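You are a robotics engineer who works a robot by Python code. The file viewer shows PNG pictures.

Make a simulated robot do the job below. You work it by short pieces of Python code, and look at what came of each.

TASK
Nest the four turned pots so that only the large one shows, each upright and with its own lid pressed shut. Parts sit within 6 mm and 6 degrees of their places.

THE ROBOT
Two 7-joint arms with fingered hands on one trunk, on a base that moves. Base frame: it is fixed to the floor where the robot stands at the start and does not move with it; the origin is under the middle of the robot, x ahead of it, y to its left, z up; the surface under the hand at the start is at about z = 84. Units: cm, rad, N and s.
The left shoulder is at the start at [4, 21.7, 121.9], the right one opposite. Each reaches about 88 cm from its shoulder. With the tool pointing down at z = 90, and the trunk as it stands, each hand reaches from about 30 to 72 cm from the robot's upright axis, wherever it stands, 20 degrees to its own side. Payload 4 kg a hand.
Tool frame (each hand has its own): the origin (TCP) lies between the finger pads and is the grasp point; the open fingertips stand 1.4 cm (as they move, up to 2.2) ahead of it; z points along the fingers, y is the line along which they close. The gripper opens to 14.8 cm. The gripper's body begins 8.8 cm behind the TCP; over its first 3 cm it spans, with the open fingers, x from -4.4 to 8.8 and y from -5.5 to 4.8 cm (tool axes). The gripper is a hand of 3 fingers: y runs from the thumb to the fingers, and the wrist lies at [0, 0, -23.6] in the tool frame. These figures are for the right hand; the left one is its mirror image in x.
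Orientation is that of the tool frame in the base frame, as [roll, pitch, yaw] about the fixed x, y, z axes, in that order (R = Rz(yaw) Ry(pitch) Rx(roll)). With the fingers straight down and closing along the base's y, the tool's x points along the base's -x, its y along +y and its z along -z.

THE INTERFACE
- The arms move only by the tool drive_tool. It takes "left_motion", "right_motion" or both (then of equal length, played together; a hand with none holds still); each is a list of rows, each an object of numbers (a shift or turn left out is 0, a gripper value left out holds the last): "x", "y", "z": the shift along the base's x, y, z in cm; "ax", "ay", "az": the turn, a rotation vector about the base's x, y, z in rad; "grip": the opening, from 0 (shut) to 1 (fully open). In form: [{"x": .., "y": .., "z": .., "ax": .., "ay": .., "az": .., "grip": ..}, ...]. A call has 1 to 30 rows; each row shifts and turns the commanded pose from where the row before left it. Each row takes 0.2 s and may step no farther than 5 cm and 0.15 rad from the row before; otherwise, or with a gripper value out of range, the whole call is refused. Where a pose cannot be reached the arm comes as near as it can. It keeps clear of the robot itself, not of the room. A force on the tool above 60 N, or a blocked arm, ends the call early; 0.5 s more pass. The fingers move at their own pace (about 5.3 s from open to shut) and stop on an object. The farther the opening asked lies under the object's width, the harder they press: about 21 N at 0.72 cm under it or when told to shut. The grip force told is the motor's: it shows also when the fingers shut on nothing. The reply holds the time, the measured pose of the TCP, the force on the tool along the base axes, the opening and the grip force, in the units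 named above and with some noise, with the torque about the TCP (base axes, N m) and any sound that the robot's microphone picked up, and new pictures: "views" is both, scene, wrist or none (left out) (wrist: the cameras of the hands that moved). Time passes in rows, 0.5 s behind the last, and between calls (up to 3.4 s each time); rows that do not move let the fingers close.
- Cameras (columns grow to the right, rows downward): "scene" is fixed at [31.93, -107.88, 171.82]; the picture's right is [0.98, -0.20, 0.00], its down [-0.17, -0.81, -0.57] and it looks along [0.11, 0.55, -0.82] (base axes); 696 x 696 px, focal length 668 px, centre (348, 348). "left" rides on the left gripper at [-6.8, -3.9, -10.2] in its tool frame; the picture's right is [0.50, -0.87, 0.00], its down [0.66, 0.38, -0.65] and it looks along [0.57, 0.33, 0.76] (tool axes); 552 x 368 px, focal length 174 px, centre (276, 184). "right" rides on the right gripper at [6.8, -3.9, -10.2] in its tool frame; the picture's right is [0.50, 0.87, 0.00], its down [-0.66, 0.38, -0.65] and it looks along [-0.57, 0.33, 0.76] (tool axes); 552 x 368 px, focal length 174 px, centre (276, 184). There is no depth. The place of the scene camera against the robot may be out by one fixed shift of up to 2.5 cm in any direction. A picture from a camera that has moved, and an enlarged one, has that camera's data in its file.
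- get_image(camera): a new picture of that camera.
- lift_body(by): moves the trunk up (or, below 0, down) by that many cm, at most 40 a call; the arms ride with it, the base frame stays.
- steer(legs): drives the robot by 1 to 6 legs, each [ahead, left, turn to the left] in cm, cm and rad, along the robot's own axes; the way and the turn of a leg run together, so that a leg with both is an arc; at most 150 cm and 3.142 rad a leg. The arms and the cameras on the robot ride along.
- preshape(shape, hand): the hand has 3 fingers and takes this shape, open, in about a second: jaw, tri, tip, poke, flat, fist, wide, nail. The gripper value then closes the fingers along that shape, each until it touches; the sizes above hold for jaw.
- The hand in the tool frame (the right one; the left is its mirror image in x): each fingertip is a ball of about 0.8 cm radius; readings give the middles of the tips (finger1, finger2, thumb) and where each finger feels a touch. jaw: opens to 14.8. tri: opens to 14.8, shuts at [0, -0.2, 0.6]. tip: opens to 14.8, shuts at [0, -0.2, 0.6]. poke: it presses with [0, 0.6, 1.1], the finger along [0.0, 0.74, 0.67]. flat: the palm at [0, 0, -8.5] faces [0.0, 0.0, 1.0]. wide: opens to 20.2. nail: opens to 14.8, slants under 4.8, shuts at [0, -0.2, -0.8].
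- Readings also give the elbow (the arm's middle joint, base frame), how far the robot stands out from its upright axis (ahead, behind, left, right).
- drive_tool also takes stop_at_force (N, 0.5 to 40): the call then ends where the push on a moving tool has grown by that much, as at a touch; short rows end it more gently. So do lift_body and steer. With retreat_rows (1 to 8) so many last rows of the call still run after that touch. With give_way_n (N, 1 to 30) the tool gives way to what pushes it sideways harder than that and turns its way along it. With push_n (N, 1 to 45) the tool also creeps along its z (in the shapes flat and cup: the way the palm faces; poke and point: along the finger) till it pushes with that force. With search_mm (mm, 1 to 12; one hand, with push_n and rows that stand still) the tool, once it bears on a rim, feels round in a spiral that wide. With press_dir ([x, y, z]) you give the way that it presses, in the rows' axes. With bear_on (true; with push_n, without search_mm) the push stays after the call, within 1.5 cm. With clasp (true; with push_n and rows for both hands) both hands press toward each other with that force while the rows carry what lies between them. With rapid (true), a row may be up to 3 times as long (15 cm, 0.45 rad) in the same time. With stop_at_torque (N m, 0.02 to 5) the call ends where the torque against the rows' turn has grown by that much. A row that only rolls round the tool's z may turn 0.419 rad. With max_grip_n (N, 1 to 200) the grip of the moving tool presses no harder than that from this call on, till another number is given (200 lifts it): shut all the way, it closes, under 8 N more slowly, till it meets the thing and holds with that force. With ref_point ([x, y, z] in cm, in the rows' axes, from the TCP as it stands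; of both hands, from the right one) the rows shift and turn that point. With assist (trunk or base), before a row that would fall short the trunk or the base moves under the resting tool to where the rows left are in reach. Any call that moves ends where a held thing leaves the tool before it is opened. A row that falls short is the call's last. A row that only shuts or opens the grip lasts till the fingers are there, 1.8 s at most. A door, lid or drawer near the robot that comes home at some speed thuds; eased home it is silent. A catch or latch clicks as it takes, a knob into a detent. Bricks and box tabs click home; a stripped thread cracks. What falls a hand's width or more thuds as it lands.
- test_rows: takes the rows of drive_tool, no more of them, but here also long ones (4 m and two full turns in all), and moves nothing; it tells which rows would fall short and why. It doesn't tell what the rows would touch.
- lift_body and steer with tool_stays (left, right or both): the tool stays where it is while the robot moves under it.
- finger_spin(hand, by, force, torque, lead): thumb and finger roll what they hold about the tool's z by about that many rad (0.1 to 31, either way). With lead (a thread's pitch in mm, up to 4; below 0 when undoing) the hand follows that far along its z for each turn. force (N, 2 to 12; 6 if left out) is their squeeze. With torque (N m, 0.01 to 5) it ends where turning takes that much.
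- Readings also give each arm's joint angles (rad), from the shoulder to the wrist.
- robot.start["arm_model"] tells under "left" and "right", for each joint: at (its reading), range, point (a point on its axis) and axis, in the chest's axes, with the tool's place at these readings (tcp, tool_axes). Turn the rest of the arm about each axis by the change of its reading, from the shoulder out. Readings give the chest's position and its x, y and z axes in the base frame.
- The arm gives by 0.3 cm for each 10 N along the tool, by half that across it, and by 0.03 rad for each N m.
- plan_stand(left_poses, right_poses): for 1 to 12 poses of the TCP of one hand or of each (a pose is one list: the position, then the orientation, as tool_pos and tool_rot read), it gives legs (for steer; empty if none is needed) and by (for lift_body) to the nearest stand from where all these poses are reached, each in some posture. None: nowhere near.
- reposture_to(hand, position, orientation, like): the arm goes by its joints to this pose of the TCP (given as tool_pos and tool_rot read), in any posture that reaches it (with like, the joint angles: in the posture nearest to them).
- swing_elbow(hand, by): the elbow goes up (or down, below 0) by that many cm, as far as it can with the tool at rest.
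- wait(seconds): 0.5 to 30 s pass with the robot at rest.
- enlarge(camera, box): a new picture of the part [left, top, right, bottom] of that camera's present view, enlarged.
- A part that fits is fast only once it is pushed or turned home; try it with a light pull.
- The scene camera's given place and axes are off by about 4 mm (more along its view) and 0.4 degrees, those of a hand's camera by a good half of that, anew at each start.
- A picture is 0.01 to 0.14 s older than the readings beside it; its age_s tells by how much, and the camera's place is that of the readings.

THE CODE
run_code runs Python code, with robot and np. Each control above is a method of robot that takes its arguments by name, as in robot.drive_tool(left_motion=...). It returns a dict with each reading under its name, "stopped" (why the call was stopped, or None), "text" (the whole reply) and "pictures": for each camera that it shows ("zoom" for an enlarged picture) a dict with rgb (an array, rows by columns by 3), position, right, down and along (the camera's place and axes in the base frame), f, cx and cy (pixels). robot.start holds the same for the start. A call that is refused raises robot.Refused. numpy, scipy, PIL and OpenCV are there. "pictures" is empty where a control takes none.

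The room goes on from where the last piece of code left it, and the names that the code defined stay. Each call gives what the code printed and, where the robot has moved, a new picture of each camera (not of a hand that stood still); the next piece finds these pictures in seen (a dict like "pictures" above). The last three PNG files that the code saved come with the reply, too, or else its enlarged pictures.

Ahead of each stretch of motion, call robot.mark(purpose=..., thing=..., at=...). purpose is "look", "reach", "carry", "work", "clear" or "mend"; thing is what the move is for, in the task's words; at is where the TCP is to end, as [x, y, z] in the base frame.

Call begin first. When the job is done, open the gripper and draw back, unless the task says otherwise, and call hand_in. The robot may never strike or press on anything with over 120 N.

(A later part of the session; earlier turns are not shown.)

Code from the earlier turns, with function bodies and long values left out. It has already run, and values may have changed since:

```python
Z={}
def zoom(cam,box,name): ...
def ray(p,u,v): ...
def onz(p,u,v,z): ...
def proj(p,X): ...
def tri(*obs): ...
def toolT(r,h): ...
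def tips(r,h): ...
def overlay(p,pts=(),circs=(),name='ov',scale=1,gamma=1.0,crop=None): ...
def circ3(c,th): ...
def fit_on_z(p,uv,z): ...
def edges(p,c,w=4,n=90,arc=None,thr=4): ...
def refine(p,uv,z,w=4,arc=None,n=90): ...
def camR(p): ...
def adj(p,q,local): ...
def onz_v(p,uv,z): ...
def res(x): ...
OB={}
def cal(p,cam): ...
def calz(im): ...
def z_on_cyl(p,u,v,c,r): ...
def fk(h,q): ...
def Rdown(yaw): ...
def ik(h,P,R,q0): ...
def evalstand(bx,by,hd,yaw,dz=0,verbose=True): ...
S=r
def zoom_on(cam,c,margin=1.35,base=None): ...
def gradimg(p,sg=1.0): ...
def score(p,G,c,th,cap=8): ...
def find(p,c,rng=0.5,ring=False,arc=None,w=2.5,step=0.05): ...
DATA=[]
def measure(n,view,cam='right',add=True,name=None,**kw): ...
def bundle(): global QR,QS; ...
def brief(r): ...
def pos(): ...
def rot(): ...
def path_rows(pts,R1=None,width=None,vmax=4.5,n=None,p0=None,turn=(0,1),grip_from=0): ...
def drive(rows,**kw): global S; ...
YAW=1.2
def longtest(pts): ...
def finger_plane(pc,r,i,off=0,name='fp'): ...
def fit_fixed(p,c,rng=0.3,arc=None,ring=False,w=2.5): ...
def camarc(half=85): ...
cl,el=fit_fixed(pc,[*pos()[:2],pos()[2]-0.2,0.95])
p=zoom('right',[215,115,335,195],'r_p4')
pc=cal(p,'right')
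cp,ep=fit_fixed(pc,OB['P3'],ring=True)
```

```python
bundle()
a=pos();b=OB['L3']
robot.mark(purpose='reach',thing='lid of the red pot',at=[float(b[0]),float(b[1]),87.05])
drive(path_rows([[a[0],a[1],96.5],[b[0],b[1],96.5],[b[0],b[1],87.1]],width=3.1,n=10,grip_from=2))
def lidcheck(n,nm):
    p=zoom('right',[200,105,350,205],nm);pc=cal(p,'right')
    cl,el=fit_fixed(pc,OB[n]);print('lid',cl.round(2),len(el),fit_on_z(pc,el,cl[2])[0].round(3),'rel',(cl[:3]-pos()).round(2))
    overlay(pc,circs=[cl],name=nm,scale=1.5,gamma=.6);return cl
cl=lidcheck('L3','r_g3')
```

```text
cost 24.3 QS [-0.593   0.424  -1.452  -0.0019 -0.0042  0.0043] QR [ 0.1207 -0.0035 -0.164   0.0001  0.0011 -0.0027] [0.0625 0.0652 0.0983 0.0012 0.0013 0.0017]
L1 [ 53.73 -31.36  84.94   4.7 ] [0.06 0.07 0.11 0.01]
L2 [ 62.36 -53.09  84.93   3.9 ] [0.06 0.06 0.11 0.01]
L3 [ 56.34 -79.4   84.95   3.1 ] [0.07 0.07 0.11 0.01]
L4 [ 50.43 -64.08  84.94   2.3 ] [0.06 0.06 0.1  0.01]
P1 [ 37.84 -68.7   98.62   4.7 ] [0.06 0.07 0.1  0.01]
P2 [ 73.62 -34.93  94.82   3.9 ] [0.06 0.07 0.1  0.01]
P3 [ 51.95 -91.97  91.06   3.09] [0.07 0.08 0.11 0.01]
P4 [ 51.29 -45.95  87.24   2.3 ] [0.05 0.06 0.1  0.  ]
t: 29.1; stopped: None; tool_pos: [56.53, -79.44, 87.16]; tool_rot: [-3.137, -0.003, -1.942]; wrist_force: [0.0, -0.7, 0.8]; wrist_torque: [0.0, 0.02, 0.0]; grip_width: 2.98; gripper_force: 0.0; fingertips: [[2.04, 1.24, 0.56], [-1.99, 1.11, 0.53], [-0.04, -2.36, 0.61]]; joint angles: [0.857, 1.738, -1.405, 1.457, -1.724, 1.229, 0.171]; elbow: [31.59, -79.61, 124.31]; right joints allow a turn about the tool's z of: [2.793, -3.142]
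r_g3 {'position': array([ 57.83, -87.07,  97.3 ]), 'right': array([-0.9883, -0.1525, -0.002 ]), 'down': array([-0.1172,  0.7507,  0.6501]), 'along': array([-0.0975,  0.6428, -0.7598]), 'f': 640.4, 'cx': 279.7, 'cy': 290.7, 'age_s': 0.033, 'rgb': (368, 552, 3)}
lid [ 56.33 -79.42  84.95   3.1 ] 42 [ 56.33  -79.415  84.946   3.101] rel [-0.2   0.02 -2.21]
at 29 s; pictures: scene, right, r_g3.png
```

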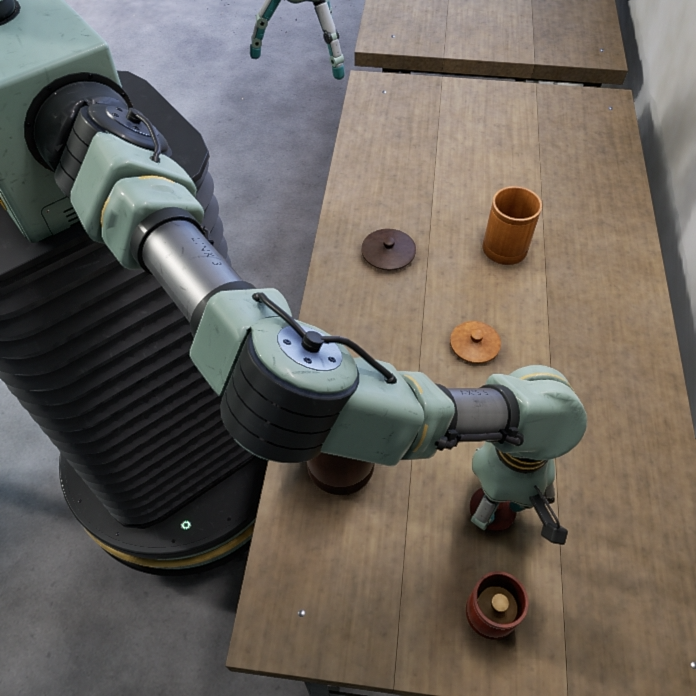

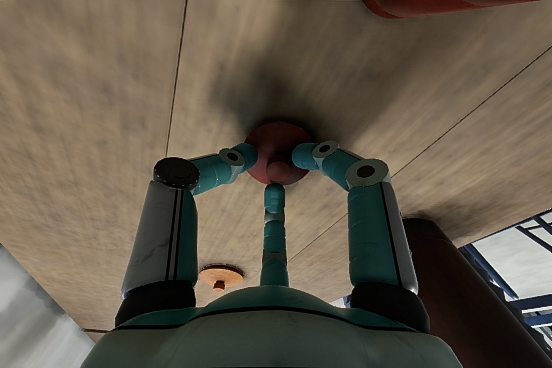

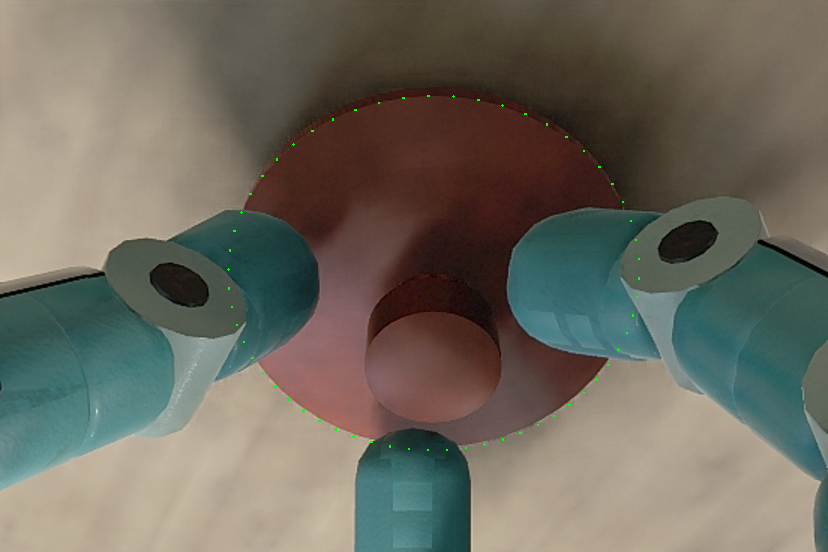

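```python
p=zoom_on('scene',OB['P3']);pc=cal(p,'scene');c3,_=fit_fixed(pc,OB['P3'],ring=True);k4,_=fit_fixed(pc,[*OB['P3'][:2],OB['P3'][2]-1.15,.95]);print('P3',c3,'knob4',k4);overlay(pc,circs=[c3,k4],name='o2',gamma=.7)
drive([dict(x=-.22,z=-.05),dict(grip=0.0)])
DZ=pos()[2]-OB['L3'][2]
assert 1.3<S['right_grip_width']<2.0
a=pos();b=OB['P3']
robot.mark(purpose='carry',thing='lid of the red pot',at=[float(b[0]),float(b[1]),93.5])
drive(path_rows([[a[0],a[1],98.0],[b[0],b[1]+.1,99.0],[b[0],b[1]+.1,96.3]],n=10))
def align(pot,rl,dz,nm,box=[185,85,365,205]):
    p=zoom('right',box,nm);pc=cal(p,'right')
    cl,el=fit_fixed(pc,[*pos()[:2],pos()[2]-dz,rl]);cp,ep=fit_fixed(pc,OB[pot],arc=camarc(),ring=True)
    print('lid',cl.round(2),len(el),'pot',cp.round(2),len(ep),'corr',(cp-cl)[:2].round(2), fit_on_z(pc,el,cl[2])[0].round(3),fit_on_z(pc,ep,cp[2])[0].round(3))
    overlay(pc,circs=[cl,cp],name=nm,scale=1.5,gamma=.6);return (cp-cl)[:2]
corr=align('P3',3.1,DZ,'r_h3')
```

```text
P3 [ 51.93478678 -91.93510213  91.05728282   3.09374374] knob4 [ 52.01405889 -92.08587395  89.90728282   0.95      ]
t: 30.7; stopped: None; tool_pos: [56.34, -79.41, 87.08]; tool_rot: [-3.137, -0.003, -1.942]; wrist_force: [0.3, 0.8, 0.1]; wrist_torque: [0.06, -0.01, 0.03]; grip_width: 1.37; gripper_force: 21.1; fingertips: [[1.32, 0.82, 0.58], [-1.13, 0.67, 0.56], [-0.05, -1.33, 0.41]]; touch: [[0.83, 0.67, 0.57], [-0.77, 0.5, 0.61], [0.03, -0.94, 0.51]]; joint angles: [0.855, 1.745, -1.412, 1.47, -1.719, 1.215, 0.18]; elbow: [31.48, -79.28, 124.66]; right joints allow a turn about the tool's z of: [2.793, -3.142]
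t: 33.3; stopped: None; tool_pos: [51.91, -91.7, 96.25]; tool_rot: [-3.136, -0.001, -1.942]; wrist_force: [0.3, -0.3, 0.1]; wrist_torque: [0.0, 0.03, 0.01]; grip_width: 1.38; gripper_force: 20.6; fingertips: [[1.32, 0.82, 0.58], [-1.13, 0.67, 0.56], [-0.05, -1.33, 0.41]]; touch: [[0.91, 0.61, 0.67], [-0.75, 0.55, 0.6], [0.01, -0.93, 0.49]]; joint angles: [0.911, 1.899, -1.388, 1.176, -1.625, 1.47, -0.361]; elbow: [26.91, -80.6, 127.61]; right joints allow a turn about the tool's z of: [3.316, -2.618]
r_h3 {'position': array([ 53.28, -99.37, 106.53]), 'right': array([-0.9883, -0.1522, -0.0052]), 'down': array([-0.119 ,  0.7501,  0.6506]), 'along': array([-0.0952,  0.6437, -0.7594]), 'f': 533.7, 'cx': 279.1, 'cy': 303.6, 'age_s': 0.038, 'rgb': (368, 552, 3)}
lid [ 52.   -91.61  94.12   3.1 ] 42 pot [ 52.   -91.88  91.06   3.09] 88 corr [ 0.   -0.28] [ 51.996 -91.611  94.116   3.1  ] [ 52.001 -91.869  91.057   3.104]
at 33 s; pictures: scene, right, o2.png, r_h3.png
```

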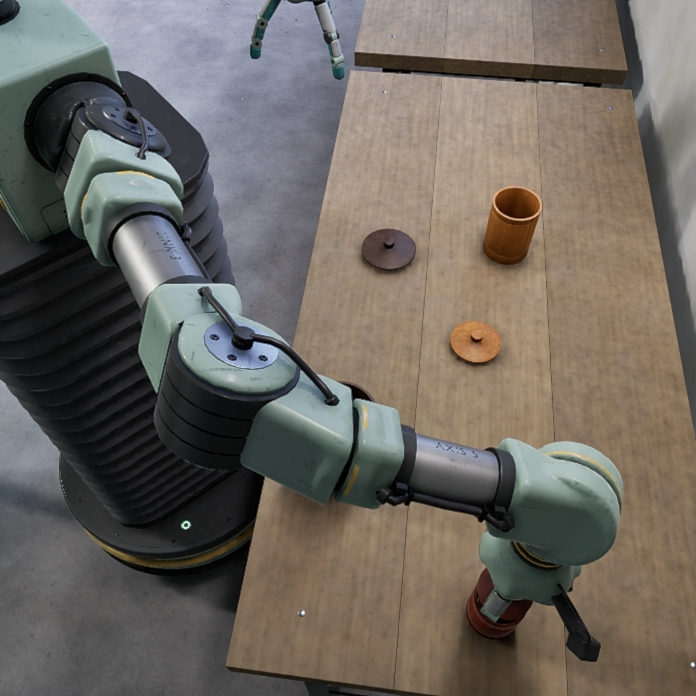

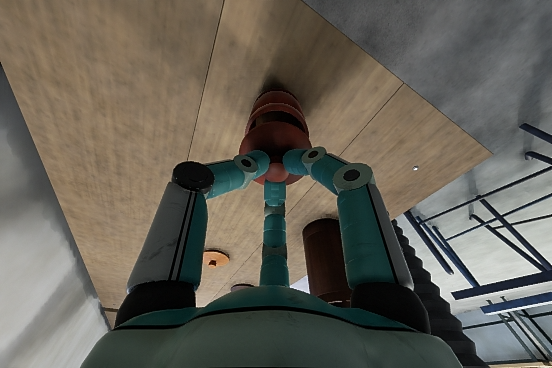

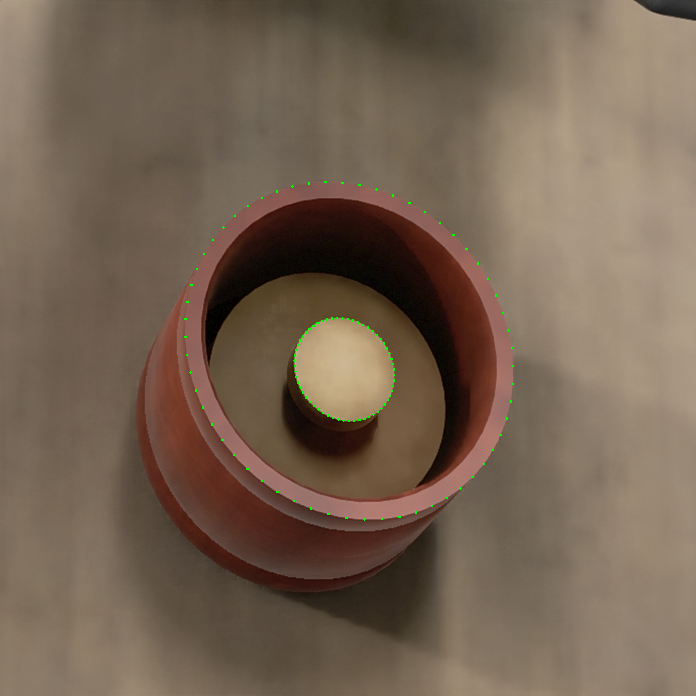

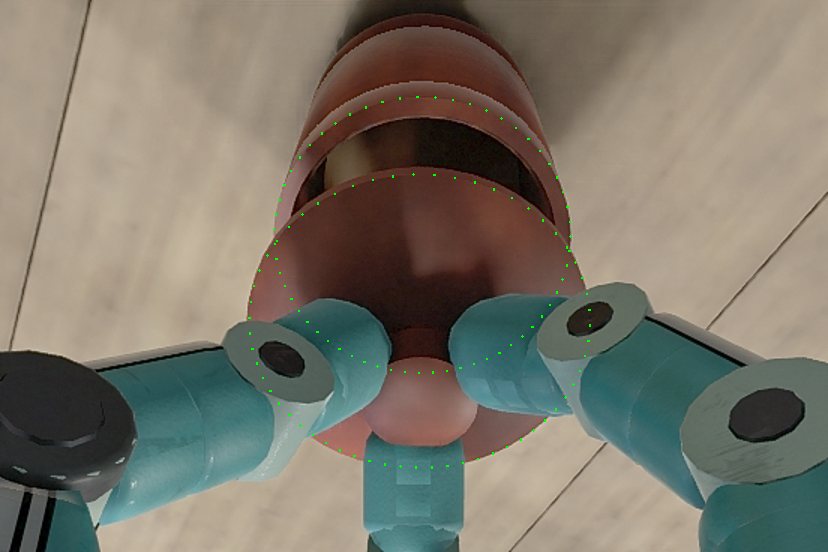

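```python
def seton(corr,zseat):
    h=pos()[2]-zseat-0.75
    rows=[dict(x=float(corr[0]*.65),y=float(corr[1]*.65),z=float(-h*.42)),dict(x=float(corr[0]*.35),y=float(corr[1]*.35),z=float(-h*.42)),dict(z=float(-h*.16))]+[dict(z=-.2)]*6
    drive(rows,stop_at_force=4)
seton(corr,93.5)
p=zoom('right',[200,100,350,200],'r_i3');overlay(p,name='r_i3',scale=1.5,gamma=.6)
```

```text
t: 36.0; stopped: stopped in row 9 (right hand): the force on the tool changed by as much as was asked; the commanded pose now lies on the row's line, as far along as the tool got; tool_pos: [51.77, -91.96, 93.51]; tool_rot: [-3.136, -0.003, -1.942]; wrist_force: [-0.2, 1.1, 1.1]; wrist_torque: [0.01, 0.0, 0.04]; grip_width: 1.29; gripper_force: 20.9; fingertips: [[1.32, 0.82, 0.58], [-1.13, 0.67, 0.56], [0.07, -1.36, 0.58]]; touch: [[0.9, 0.53, 0.54], [-0.86, 0.52, 0.64], [0.01, -0.91, 0.66]]; joint angles: [0.932, 1.873, -1.478, 1.159, -1.567, 1.384, -0.347]; elbow: [27.27, -80.72, 127.05]; right joints allow a turn about the tool's z of: [3.316, -2.618]; stopped in row 9 (right hand): the force on the tool changed by as much as was asked; the commanded pose now lies on the row's line, as far along as the tool got
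r_i3 {'position': array([ 53.04, -99.72, 103.83]), 'right': array([-0.9882, -0.1527, -0.0035]), 'down': array([-0.1182,  0.7508,  0.6498]), 'along': array([-0.0966,  0.6426, -0.76  ]), 'f': 640.4, 'cx': 279.7, 'cy': 309.1, 'age_s': 0.04, 'rgb': (368, 552, 3)}
at 36 s; pictures: scene, right, r_i3.png
```

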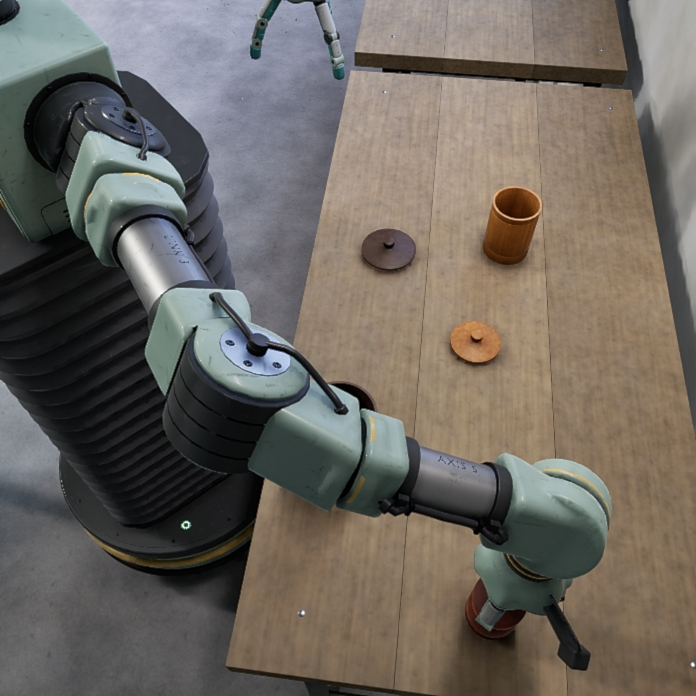

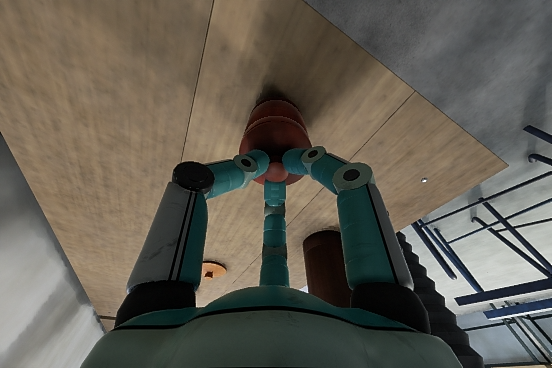

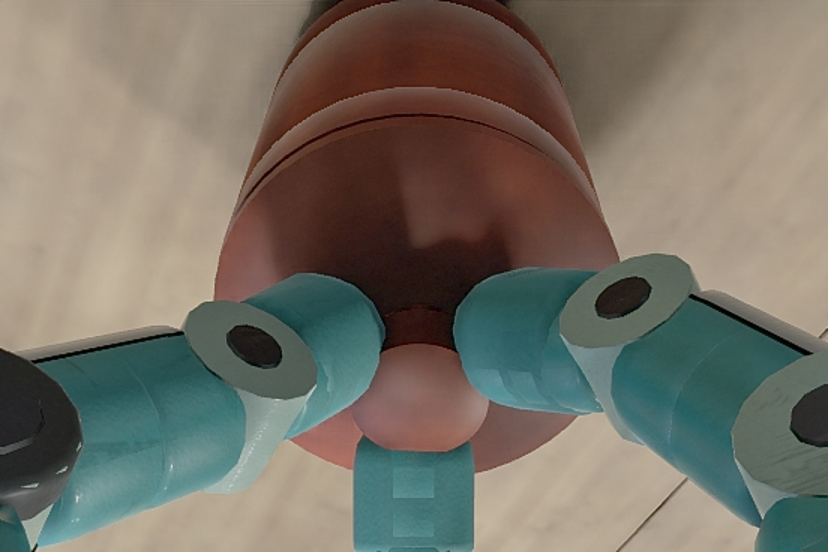

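```python
robot.mark(purpose='work',thing='lid of the red pot',at=[51.8,-91.95,93.3])
drive([dict(z=0.)]*5,push_n=15)
p=zoom('right',[200,100,350,200],'r_j3');overlay(p,name='r_j3',scale=1.5,gamma=.6)
```

```text
t: 37.2; stopped: None; tool_pos: [51.79, -91.94, 93.24]; tool_rot: [-3.133, -0.001, -1.943]; wrist_force: [1.4, 0.5, 12.6]; mean force: [1.01, 0.39, 9.53]; wrist_torque: [-0.01, 0.0, 0.04]; grip_width: 1.33; gripper_force: 20.8; fingertips: [[1.26, 0.71, 0.52], [-1.15, 0.71, 0.41], [0.07, -1.36, 0.58]]; touch: [[0.87, 0.53, 0.51], [-0.76, 0.47, 0.51], [0.02, -0.88, 0.48]]; joint angles: [0.935, 1.866, -1.492, 1.147, -1.555, 1.37, -0.351]; elbow: [27.86, -80.74, 126.68]; right joints allow a turn about the tool's z of: [3.316, -2.618]; heard: snap
r_j3 {'position': array([ 52.97, -99.57, 103.57]), 'right': array([-0.9886, -0.1503, -0.008 ]), 'down': array([-0.1198,  0.7528,  0.6472]), 'along': array([-0.0912,  0.6408, -0.7623]), 'f': 640.4, 'cx': 279.7, 'cy': 309.1, 'age_s': 0.02, 'rgb': (368, 552, 3)}
at 37 s; pictures: scene, r_j3.png
```

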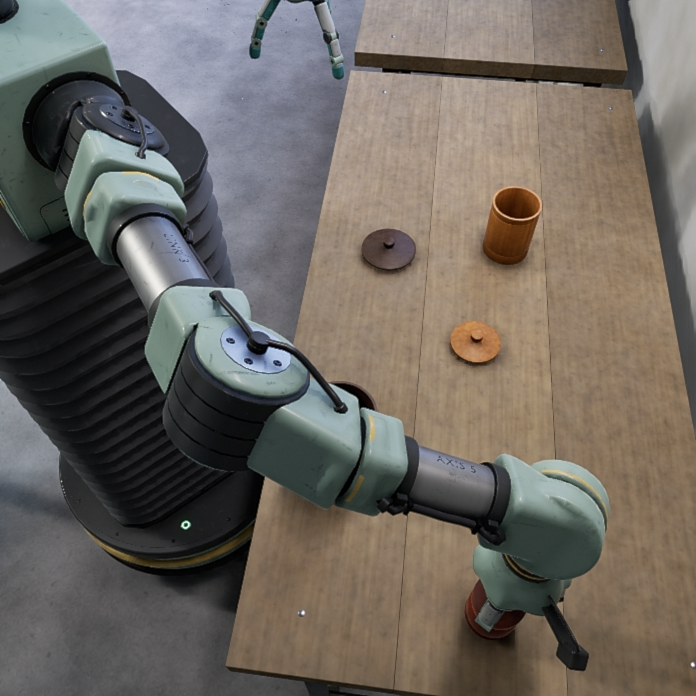

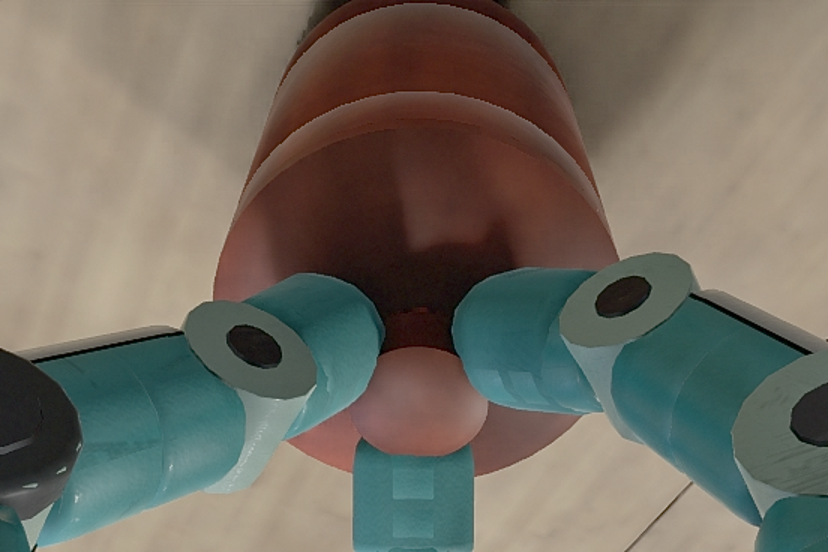

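```python
b=OB['P2']
robot.mark(purpose='carry',thing='red pot, shut',at=[float(b[0]),float(b[1]),93.9])
drive([dict(z=.5),dict(z=1.0),dict(z=1.3)])
p=zoom('right',[185,85,365,205],'r_k3');overlay(p,name='r_k3',scale=1.5,gamma=.6)
a=pos()
rows=path_rows([[a[0]+1,a[1]+2,104],[63,-64,109],[b[0],b[1],110],[b[0],b[1],106.5]],n=22)
print(robot.test_rows(right_motion=rows)['text'])
```

```text
t: 38.4; stopped: None; tool_pos: [51.66, -92.04, 95.5]; tool_rot: [-3.136, -0.004, -1.944]; wrist_force: [0.7, 0.0, -1.0]; wrist_torque: [0.02, -0.03, 0.0]; grip_width: 1.36; gripper_force: 21.3; fingertips: [[1.32, 0.79, 0.44], [-1.19, 0.71, 0.6], [0.07, -1.36, 0.58]]; touch: [[0.89, 0.47, 0.55], [-0.81, 0.44, 0.61], [-0.06, -0.88, 0.6]]; joint angles: [0.901, 1.895, -1.414, 1.168, -1.588, 1.433, -0.361]; elbow: [26.8, -80.76, 127.88]; right joints allow a turn about the tool's z of: [3.316, -2.618]
r_k3 {'position': array([ 52.98, -99.66, 105.62]), 'right': array([-0.9885, -0.1512, -0.0029]), 'down': array([-0.1167,  0.7505,  0.6505]), 'along': array([-0.0961,  0.6433, -0.7595]), 'f': 533.7, 'cx': 279.1, 'cy': 303.6, 'age_s': 0.039, 'rgb': (368, 552, 3)}
every row is in reach
right fingertips at the last pose, as now bent (base frame): [[72.5, -35.8, 106.0], [73.5, -33.5, 105.9], [75.0, -35.4, 105.9]]
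at 39 s; pictures: scene, right, r_k3.png
```

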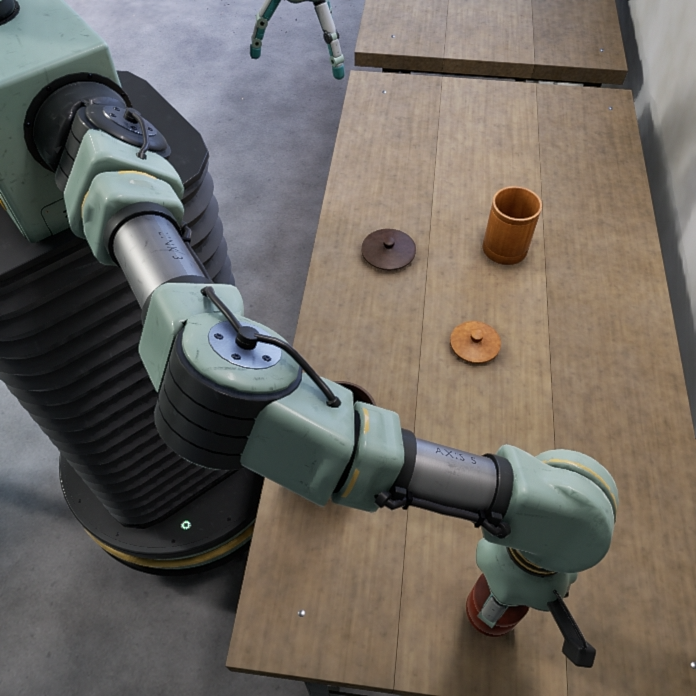

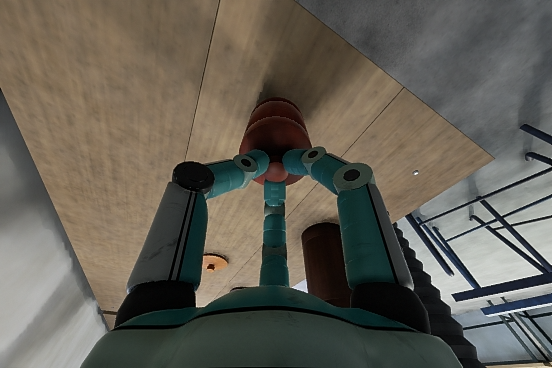

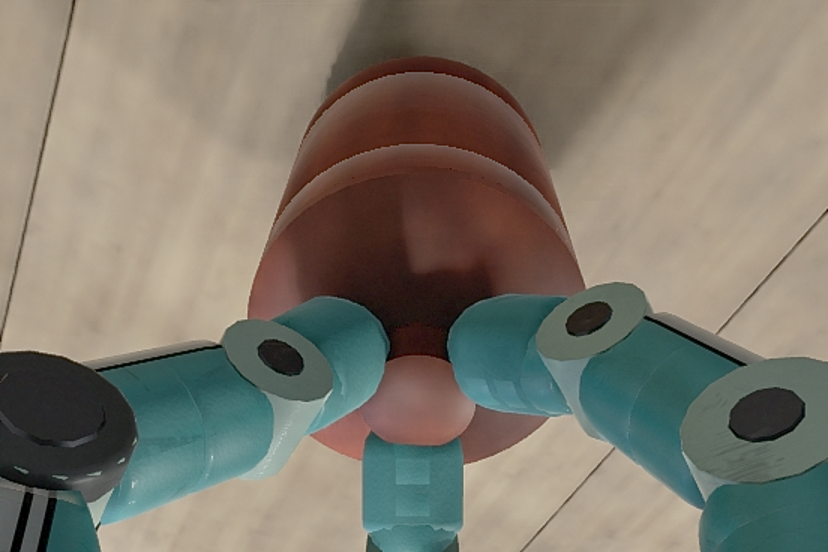

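```python
drive(rows)
corr=align('P2',3.1,2.08,'r_l3',box=[185,70,365,190])
pc=cal(Z['r_l3'],'right');cl,_=fit_fixed(pc,[*pos()[:2],pos()[2]-2.08,3.1])
overlay(pc,circs=[cl-[0,0,7.0,0],cl-[0,0,1.5,0]],name='o1',scale=1.5,gamma=.6)
p=zoom('scene',[455,120,595,260],'s_l3');overlay(cal(p,'scene'),circs=[cl-[0,0,7.0,0],OB['P2']],name='s_l3',gamma=.7)
```

```text
t: 44.0; stopped: None; tool_pos: [73.88, -34.87, 106.38]; tool_rot: [-3.136, -0.004, -1.944]; wrist_force: [0.2, 0.3, -1.5]; wrist_torque: [0.02, 0.0, -0.01]; grip_width: 1.35; gripper_force: 21.0; fingertips: [[1.32, 0.79, 0.44], [-1.19, 0.71, 0.6], [0.02, -1.28, 0.49]]; touch: [[0.93, 0.45, 0.58], [-0.83, 0.49, 0.7], [0.0, -0.89, 0.44]]; joint angles: [-1.059, 2.512, 0.763, 1.143, -1.468, 1.593, 0.634]; elbow: [50.83, -51.28, 135.06]; right joints allow a turn about the tool's z of: [2.269, -3.491]
r_l3 {'position': array([ 75.02, -42.54, 116.57]), 'right': array([-0.9885, -0.151 , -0.0023]), 'down': array([-0.1163,  0.7515,  0.6494]), 'along': array([-0.0964,  0.6422, -0.7604]), 'f': 533.7, 'cx': 279.1, 'cy': 349.6, 'age_s': 0.029, 'rgb': (368, 552, 3)}
lid [ 73.74 -34.88 104.3    3.1 ] 69 pot [ 73.55 -34.89  94.82   3.9 ] 106 corr [-0.19 -0.02] [ 73.739 -34.879 104.3     3.094] [ 73.546 -34.899  94.824   3.893]
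s_l3 {'position': array([  31.93, -107.88,  171.82]), 'right': array([ 0.9795, -0.2014,  0.    ]), 'down': array([-0.1661, -0.808 , -0.5653]), 'along': array([ 0.1139,  0.5537, -0.8249]), 'f': 3322.1, 'cx': -531.9, 'cy': 1133.5, 'age_s': 0.116, 'rgb': (696, 696, 3)}
at 44 s; pictures: scene, right, r_l3.png, o1.png, s_l3.png
```

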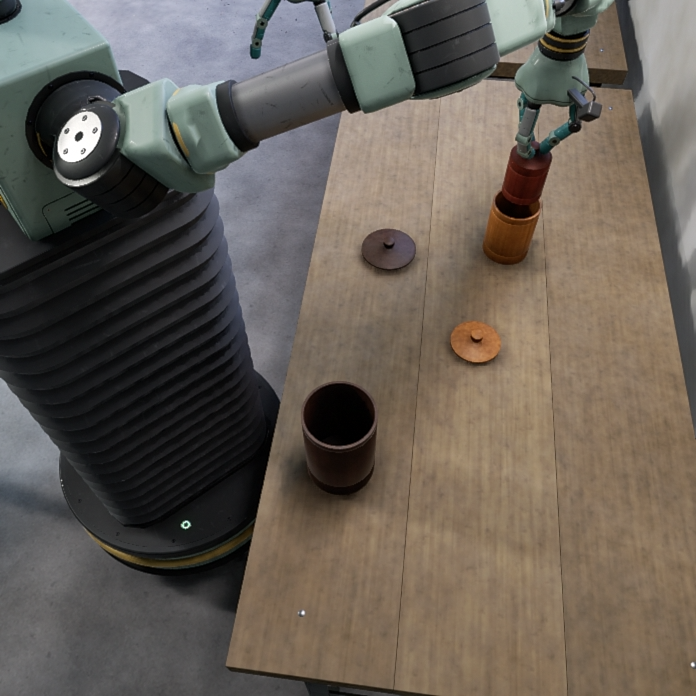

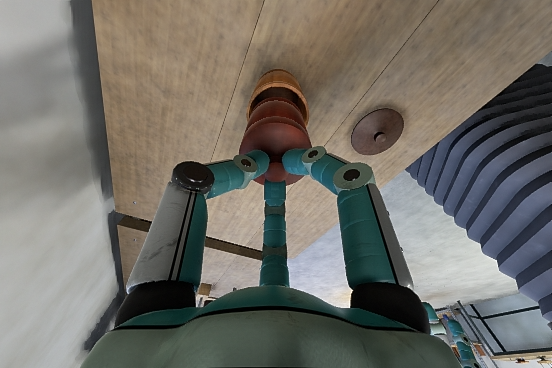

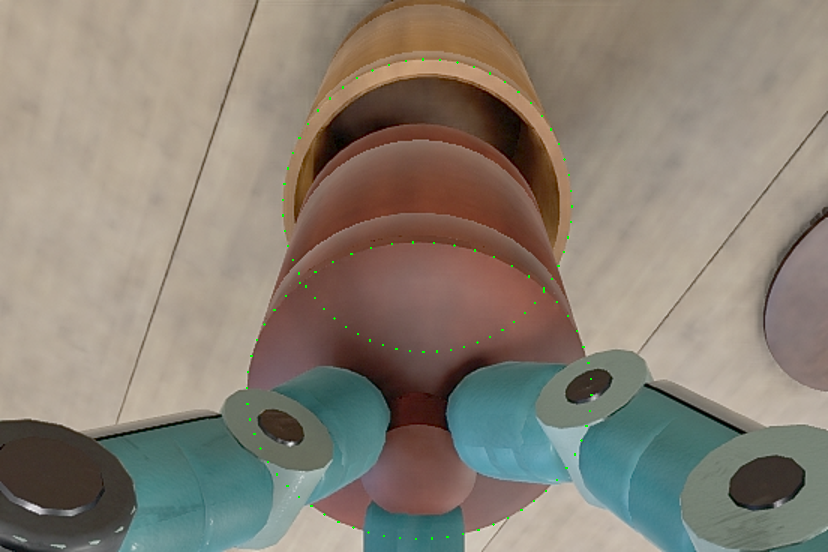

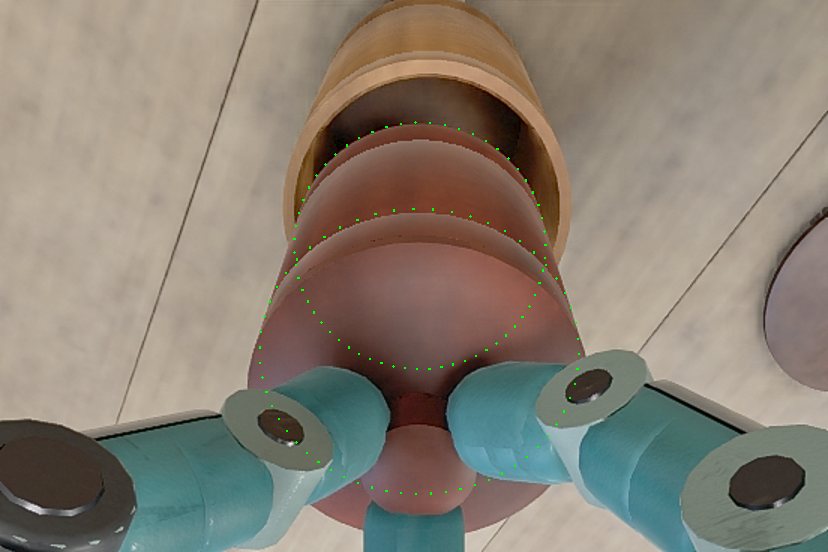

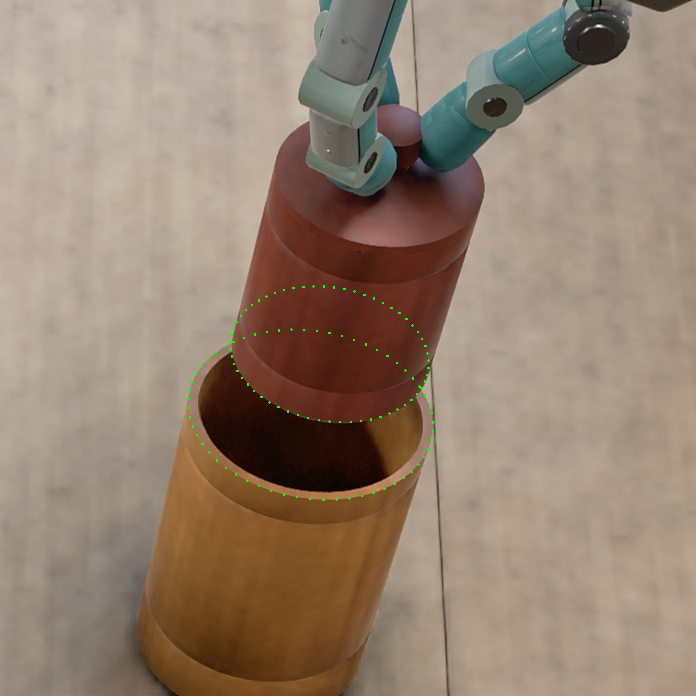

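```python
h=pos()[2]-94.3
rows=[dict(x=-.14,y=-.01,z=-1.0),dict(x=-.07,y=-.01,z=-1.2)]+[dict(z=float(-(h-3.1)/4))]*4+[dict(z=-.6),dict(z=-.3)]
t=robot.test_rows(right_motion=rows)['text'];print(t)
if t.startswith('every'):
    drive(rows,stop_at_force=4)
    def inside(pot,dzk,nm,box=[200,100,350,210]):
        p=zoom('right',box,nm);pc=cal(p,'right')
        cp,ep=fit_fixed(pc,OB[pot],ring=True);print('pot',cp.round(2),len(ep),'tcp-pot',(pos()-cp[:3]).round(2))
        overlay(pc,circs=[cp,[cp[0],cp[1],dzk,.95]],name=nm,scale=1.5,gamma=.5);return cp
    inside('P2',pos()[2]-.2,'r_n3')
```

```text
right hand would fall short: row 6 (row 6: joint 1, 2 at its end (1 is at the shoulder); short by 2.1 cm and 0.0 rad; another posture of the arm reaches the last pose; with assist the robot looks for a place from which the rows are in reach)
right fingertips at the last pose, as now bent (base frame): [[72.3, -35.8, 93.9], [73.3, -33.5, 93.8], [74.7, -35.3, 93.9]]
at 44 s; pictures: scene
```

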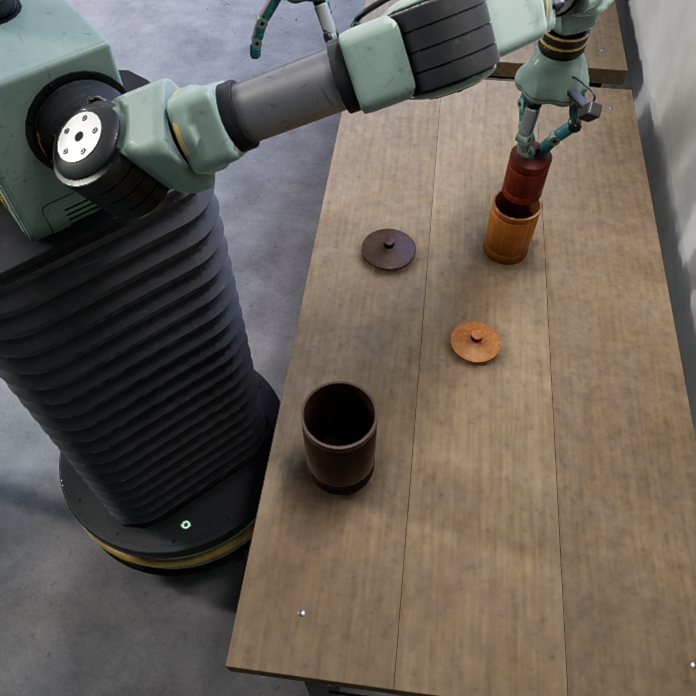

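```python
print(S['chest position'],S['trunk travel left (down, up)'],S['left_tool_pos'])
Rc=np.array(S['chest axes']).T;pc0=np.array(S['chest position'])
for dz in(-5,-8,-10):
    q=np.array(S['right_joint angles']);print('dz',dz)
    for n,z in [('P2',100),('P2',94),('P2',99),('L2',95),('L2',87),('L2',98),('P2',100),('P2',97)]:
        o=pc0+[0,0,dz];q,e,m=ik('right',Rc.T@(np.array([*OB[n][:2],z])-o),Rc.T@Rdown(YAW),q)
        print('  ',n,z,q.round(2),round(e,2),round(m,2),(Rc@fk('right',q)[2][3]+o).round(0))
```

```text
[4.82, -28.16, 121.89] [-39.0, 11.6] [44.75, -8.35, 109.55]
dz -5
   P2 100 [-1.1   2.51  0.77  1.14 -1.46  1.57  0.64] 0.01 0.06 [ 52. -51. 129.]
   P2 94 [-1.15  2.54  0.65  1.17 -1.32  1.35  0.7 ] 0.02 0.0 [ 52. -50. 127.]
   P2 99 [-1.09  2.52  0.72  1.15 -1.41  1.51  0.65] 0.01 0.05 [ 52. -51. 129.]
   L2 95 [-0.63  2.    0.33  1.79 -1.68  1.4   0.79] 0.0 0.53 [ 42. -70. 128.]
   L2 87 [-0.83  2.05  0.28  1.77 -1.62  1.09  0.91] 0.0 0.32 [ 45. -68. 127.]
   L2 98 [-0.51  2.07  0.22  1.78 -1.57  1.38  0.75] 0.0 0.49 [ 42. -69. 131.]
   P2 100 [-1.07  2.53  0.71  1.14 -1.4   1.53  0.64] 0.02 0.04 [ 51. -51. 130.]
   P2 97 [-1.13  2.51  0.73  1.16 -1.41  1.47  0.68] 0.01 0.02 [ 52. -51. 128.]
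dz -8
   P2 100 [-1.06  2.51  0.8   1.11 -1.5   1.66  0.59] 0.01 0.05 [ 51. -51. 127.]
   P2 94 [-1.14  2.5   0.76  1.16 -1.44  1.48  0.68] 0.01 0.01 [ 52. -51. 125.]
   P2 99 [-1.07  2.51  0.78  1.12 -1.48  1.62  0.61] 0.01 0.05 [ 51. -51. 127.]
   L2 95 [-0.59  1.97  0.41  1.78 -1.74  1.55  0.73] 0.0 0.56 [ 42. -71. 125.]
   L2 87 [-0.76  2.01  0.32  1.78 -1.67  1.23  0.87] 0.0 0.39 [ 44. -69. 124.]
   L2 98 [-0.46  2.06  0.27  1.76 -1.61  1.51  0.7 ] 0.0 0.5 [ 41. -70. 129.]
   P2 100 [-1.04  2.53  0.75  1.11 -1.45  1.63  0.59] 0.02 0.04 [ 51. -51. 128.]
   P2 97 [-1.09  2.51  0.77  1.14 -1.46  1.56  0.64] 0.01 0.06 [ 52. -51. 126.]
dz -10
   P2 100 [-1.04  2.52  0.82  1.08 -1.52  1.72  0.56] 0.01 0.05 [ 51. -51. 126.]
   P2 94 [-1.11  2.5   0.78  1.15 -1.47  1.55  0.66] 0.01 0.04 [ 52. -51. 123.]
   P2 99 [-1.05  2.51  0.81  1.1  -1.51  1.69  0.58] 0.01 0.05 [ 51. -51. 125.]
   L2 95 [-0.56  1.96  0.45  1.77 -1.76  1.63  0.7 ] 0.0 0.59 [ 41. -71. 123.]
   L2 87 [-0.72  1.99  0.35  1.79 -1.7   1.32  0.83] 0.0 0.44 [ 43. -70. 122.]
   L2 98 [-0.44  2.06  0.31  1.74 -1.63  1.59  0.66] 0.0 0.51 [ 41. -70. 127.]
   P2 100 [-1.02  2.53  0.77  1.09 -1.48  1.69  0.56] 0.02 0.04 [ 51. -51. 126.]
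   P2 97 [-1.07  2.51  0.8   1.12 -1.49  1.63  0.61] 0.01 0.06 [ 51. -51. 125.]
at 44 s; pictures: none, as the robot has not moved
```

```python
drive([dict(x=-.12,y=-.01,z=-.8),dict(x=-.08,y=-.01,z=-1.0)])
S=robot.lift_body(by=-8,stop_at_force=4);brief(S);print(S['chest position'],S['left_tool_pos'])
corr=align('P2',3.1,2.08,'r_m3',box=[185,85,365,205])
```

```text
t: 45.0; stopped: None; tool_pos: [73.63, -34.82, 104.47]; tool_rot: [-3.136, -0.004, -1.944]; wrist_force: [0.2, 1.2, -1.4]; wrist_torque: [0.02, 0.02, 0.0]; grip_width: 1.35; gripper_force: 21.6; fingertips: [[1.32, 0.79, 0.44], [-1.19, 0.71, 0.6], [0.02, -1.28, 0.49]]; touch: [[0.89, 0.5, 0.53], [-0.77, 0.47, 0.6], [-0.04, -0.87, 0.55]]; joint angles: [-1.084, 2.501, 0.763, 1.171, -1.468, 1.546, 0.67]; elbow: [51.43, -51.64, 134.27]; right joints allow a turn about the tool's z of: [2.269, -3.665]
t: 51.0; stopped: None; tool_pos: [73.76, -34.89, 96.61]; tool_rot: [-3.135, -0.004, -1.943]; wrist_force: [0.2, 0.1, -0.7]; wrist_torque: [0.02, -0.01, 0.02]; grip_width: 1.35; gripper_force: 20.9; fingertips: [[1.32, 0.79, 0.44], [-1.19, 0.71, 0.6], [0.02, -1.36, 0.48]]; touch: [[0.89, 0.55, 0.51], [-0.84, 0.46, 0.62], [-0.02, -0.9, 0.49]]; joint angles: [-1.096, 2.492, 0.796, 1.169, -1.499, 1.566, 0.67]; elbow: [51.54, -51.87, 125.92]
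[4.77, -27.95, 114.05] [44.57, -8.44, 101.51]
r_m3 {'position': array([ 74.89, -42.63, 106.82]), 'right': array([-0.9883, -0.1519, -0.0039]), 'down': array([-0.1182,  0.7518,  0.6488]), 'along': array([-0.0956,  0.6417, -0.761 ]), 'f': 533.7, 'cx': 279.1, 'cy': 303.6, 'age_s': 0.019, 'rgb': (368, 552, 3)}
lid [ 73.63 -34.96  94.53   3.1 ] 75 pot [ 73.65 -34.95  94.82   3.9 ] 98 corr [0.02 0.01] [ 73.629 -34.962  94.53    3.098] [ 73.659 -34.97   94.824   3.886]
at 51 s; pictures: scene, right, left, r_m3.png
```

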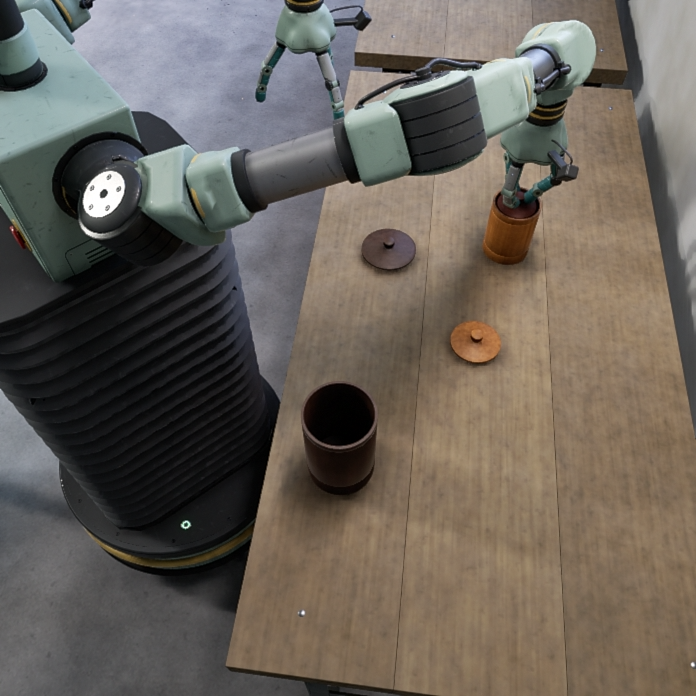

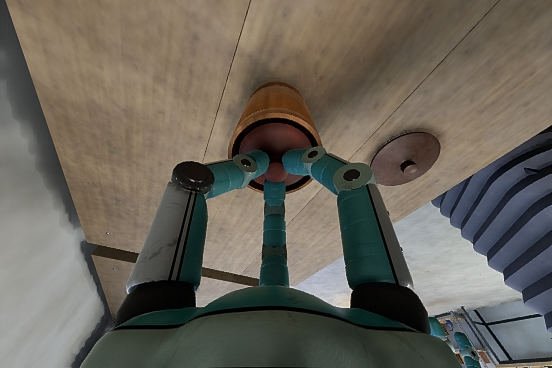

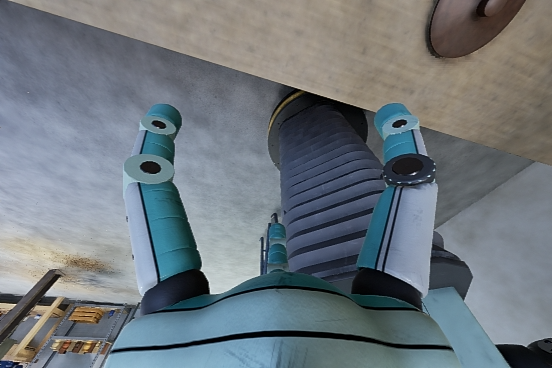

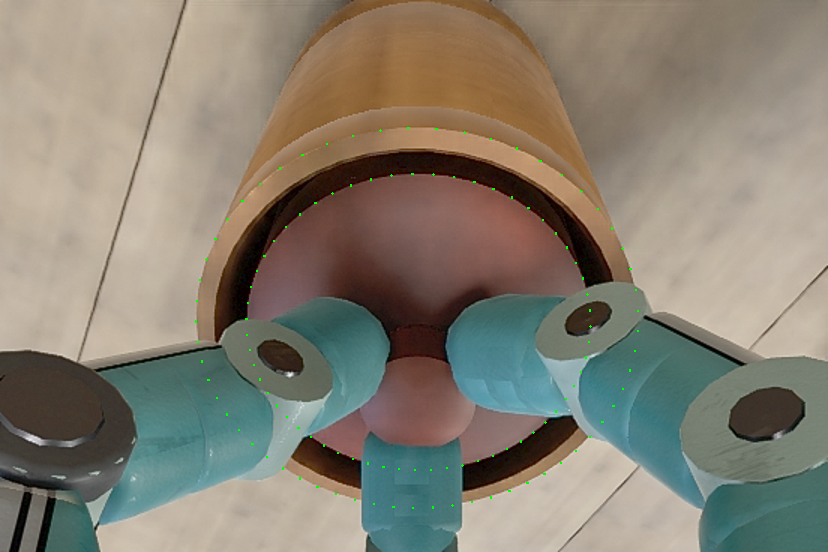

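```python
rows=[dict(z=-1.0),dict(z=-.8),dict(z=-.4)]
t=robot.test_rows(right_motion=rows)['text'];print(t)
assert t.startswith('every')
drive(rows,stop_at_force=4)
if S['stopped'] is None:
    robot.mark(purpose='clear',thing='red pot, shut',at=[float(v) for v in pos()])
    drive([dict(grip=2.28/14.8)])
def inside(pot,zk,nm,box=[190,100,360,213]):
    p=zoom('right',box,nm);pc=cal(p,'right')
    cp,ep=fit_fixed(pc,OB[pot],ring=True);print('pot',cp.round(2),len(ep),'tcp-pot',(pos()-cp[:3]).round(2))
    overlay(pc,circs=[cp,[cp[0],cp[1],zk,.95]],name=nm,scale=1.5,gamma=.5);return cp
inside('P2',OB['P2'][2]-1.15,'r_n3')
```

```text
every row is in reach
right fingertips at the last pose, as now bent (base frame): [[72.4, -35.8, 93.9], [73.4, -33.5, 93.8], [74.9, -35.4, 93.9]]
t: 52.7; stopped: stopped in row 3 (right hand): the force on the tool changed by as much as was asked; the commanded pose now lies on the row's line, as far along as the tool got; tool_pos: [73.72, -34.96, 94.63]; tool_rot: [-3.137, -0.005, -1.943]; wrist_force: [0.5, -0.1, 0.3]; wrist_torque: [-0.02, 0.02, -0.01]; grip_width: 1.34; gripper_force: 20.7; fingertips: [[1.32, 0.79, 0.44], [-1.19, 0.71, 0.6], [0.02, -1.36, 0.48]]; touch: [[0.96, 0.49, 0.53], [-0.83, 0.5, 0.6], [-0.06, -0.87, 0.53]]; joint angles: [-1.127, 2.489, 0.792, 1.18, -1.492, 1.522, 0.695]; elbow: [51.73, -51.86, 125.19]; right joints allow a turn about the tool's z of: [2.269, -3.665]; stopped in row 3 (right hand): the force on the tool changed by as much as was asked; the commanded pose now lies on the row's line, as far along as the tool got
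r_n3 {'position': array([ 74.92, -42.58, 104.86]), 'right': array([-0.9884, -0.1513, -0.0032]), 'down': array([-0.1172,  0.7523,  0.6482]), 'along': array([-0.0956,  0.6411, -0.7614]), 'f': 565.1, 'cx': 279.2, 'cy': 273.3, 'age_s': 0.044, 'rgb': (368, 552, 3)}
pot [ 73.64 -34.9   94.82   3.9 ] 41 tcp-pot [ 0.08 -0.06 -0.19]
at 53 s; pictures: scene, right, r_n3.png
```

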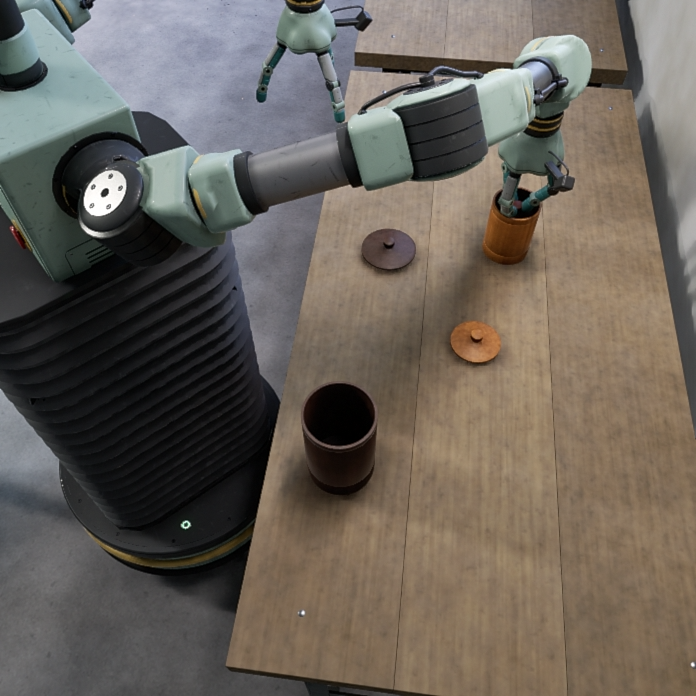

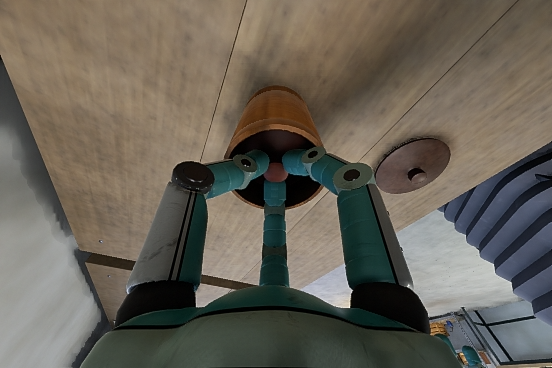

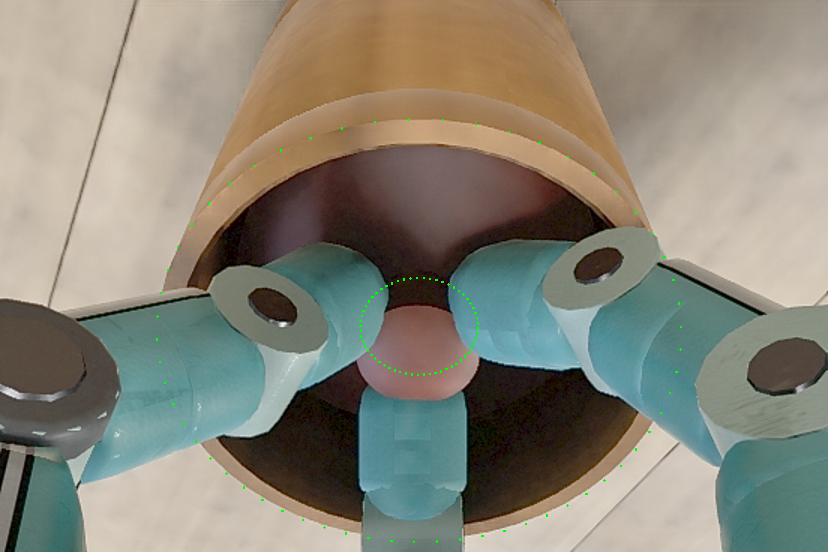

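```python
S=robot.wait(seconds=1.0);brief(S)
p=zoom('scene',[455,160,571,276],'s_n3');pcs=cal(p,'scene');overlay(pcs,circs=[OB['P2'],OB['P2']-[0,0,10.45,0]],name='s_n3',gamma=.7)
p=zoom('right',[190,100,360,213],'r_n3');pc=cal(p,'right')
c,e,sd=find(pc,OB['P2'],rng=.2,ring=True,w=4);print(c,len(e),sd)
overlay(pc,circs=[c],name='r_n3',scale=2,gamma=.45)
overlay(Z['r_l3'],name='o1',scale=4,gamma=.4,crop=[180,20,400,150])
```

```text
t: 53.7; stopped: None; tool_pos: [73.71, -34.96, 94.64]; tool_rot: [-3.137, -0.005, -1.943]; wrist_force: [0.5, 1.0, 0.2]; mean force: [0.18, 0.07, -0.13]; wrist_torque: [-0.02, 0.05, 0.01]; grip_width: 1.34; gripper_force: 20.8; fingertips: [[1.32, 0.79, 0.44], [-1.19, 0.71, 0.6], [0.02, -1.36, 0.48]]; touch: [[0.89, 0.46, 0.49], [-0.79, 0.5, 0.61], [-0.03, -0.86, 0.46]]; joint angles: [-1.127, 2.487, 0.792, 1.18, -1.494, 1.52, 0.696]; elbow: [51.66, -51.92, 125.25]
s_n3 {'position': array([  31.93, -107.88,  171.82]), 'right': array([ 0.9795, -0.2014,  0.    ]), 'down': array([-0.1661, -0.808 , -0.5653]), 'along': array([ 0.1139,  0.5537, -0.8249]), 'f': 4009.5, 'cx': -642.0, 'cy': 1128.0, 'age_s': 0.061, 'rgb': (696, 696, 3)}
r_n3 {'position': array([ 74.91, -42.59, 104.87]), 'right': array([-0.9884, -0.1514, -0.0042]), 'down': array([-0.1179,  0.7521,  0.6484]), 'along': array([-0.0949,  0.6414, -0.7613]), 'f': 565.1, 'cx': 279.2, 'cy': 273.3, 'age_s': 0.041, 'rgb': (368, 552, 3)}
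[ 73.65059281 -34.93926843  94.8241033    3.86974441] 59 0.006492819914185756
at 54 s; pictures: scene, s_n3.png, r_n3.png, o1.png
```

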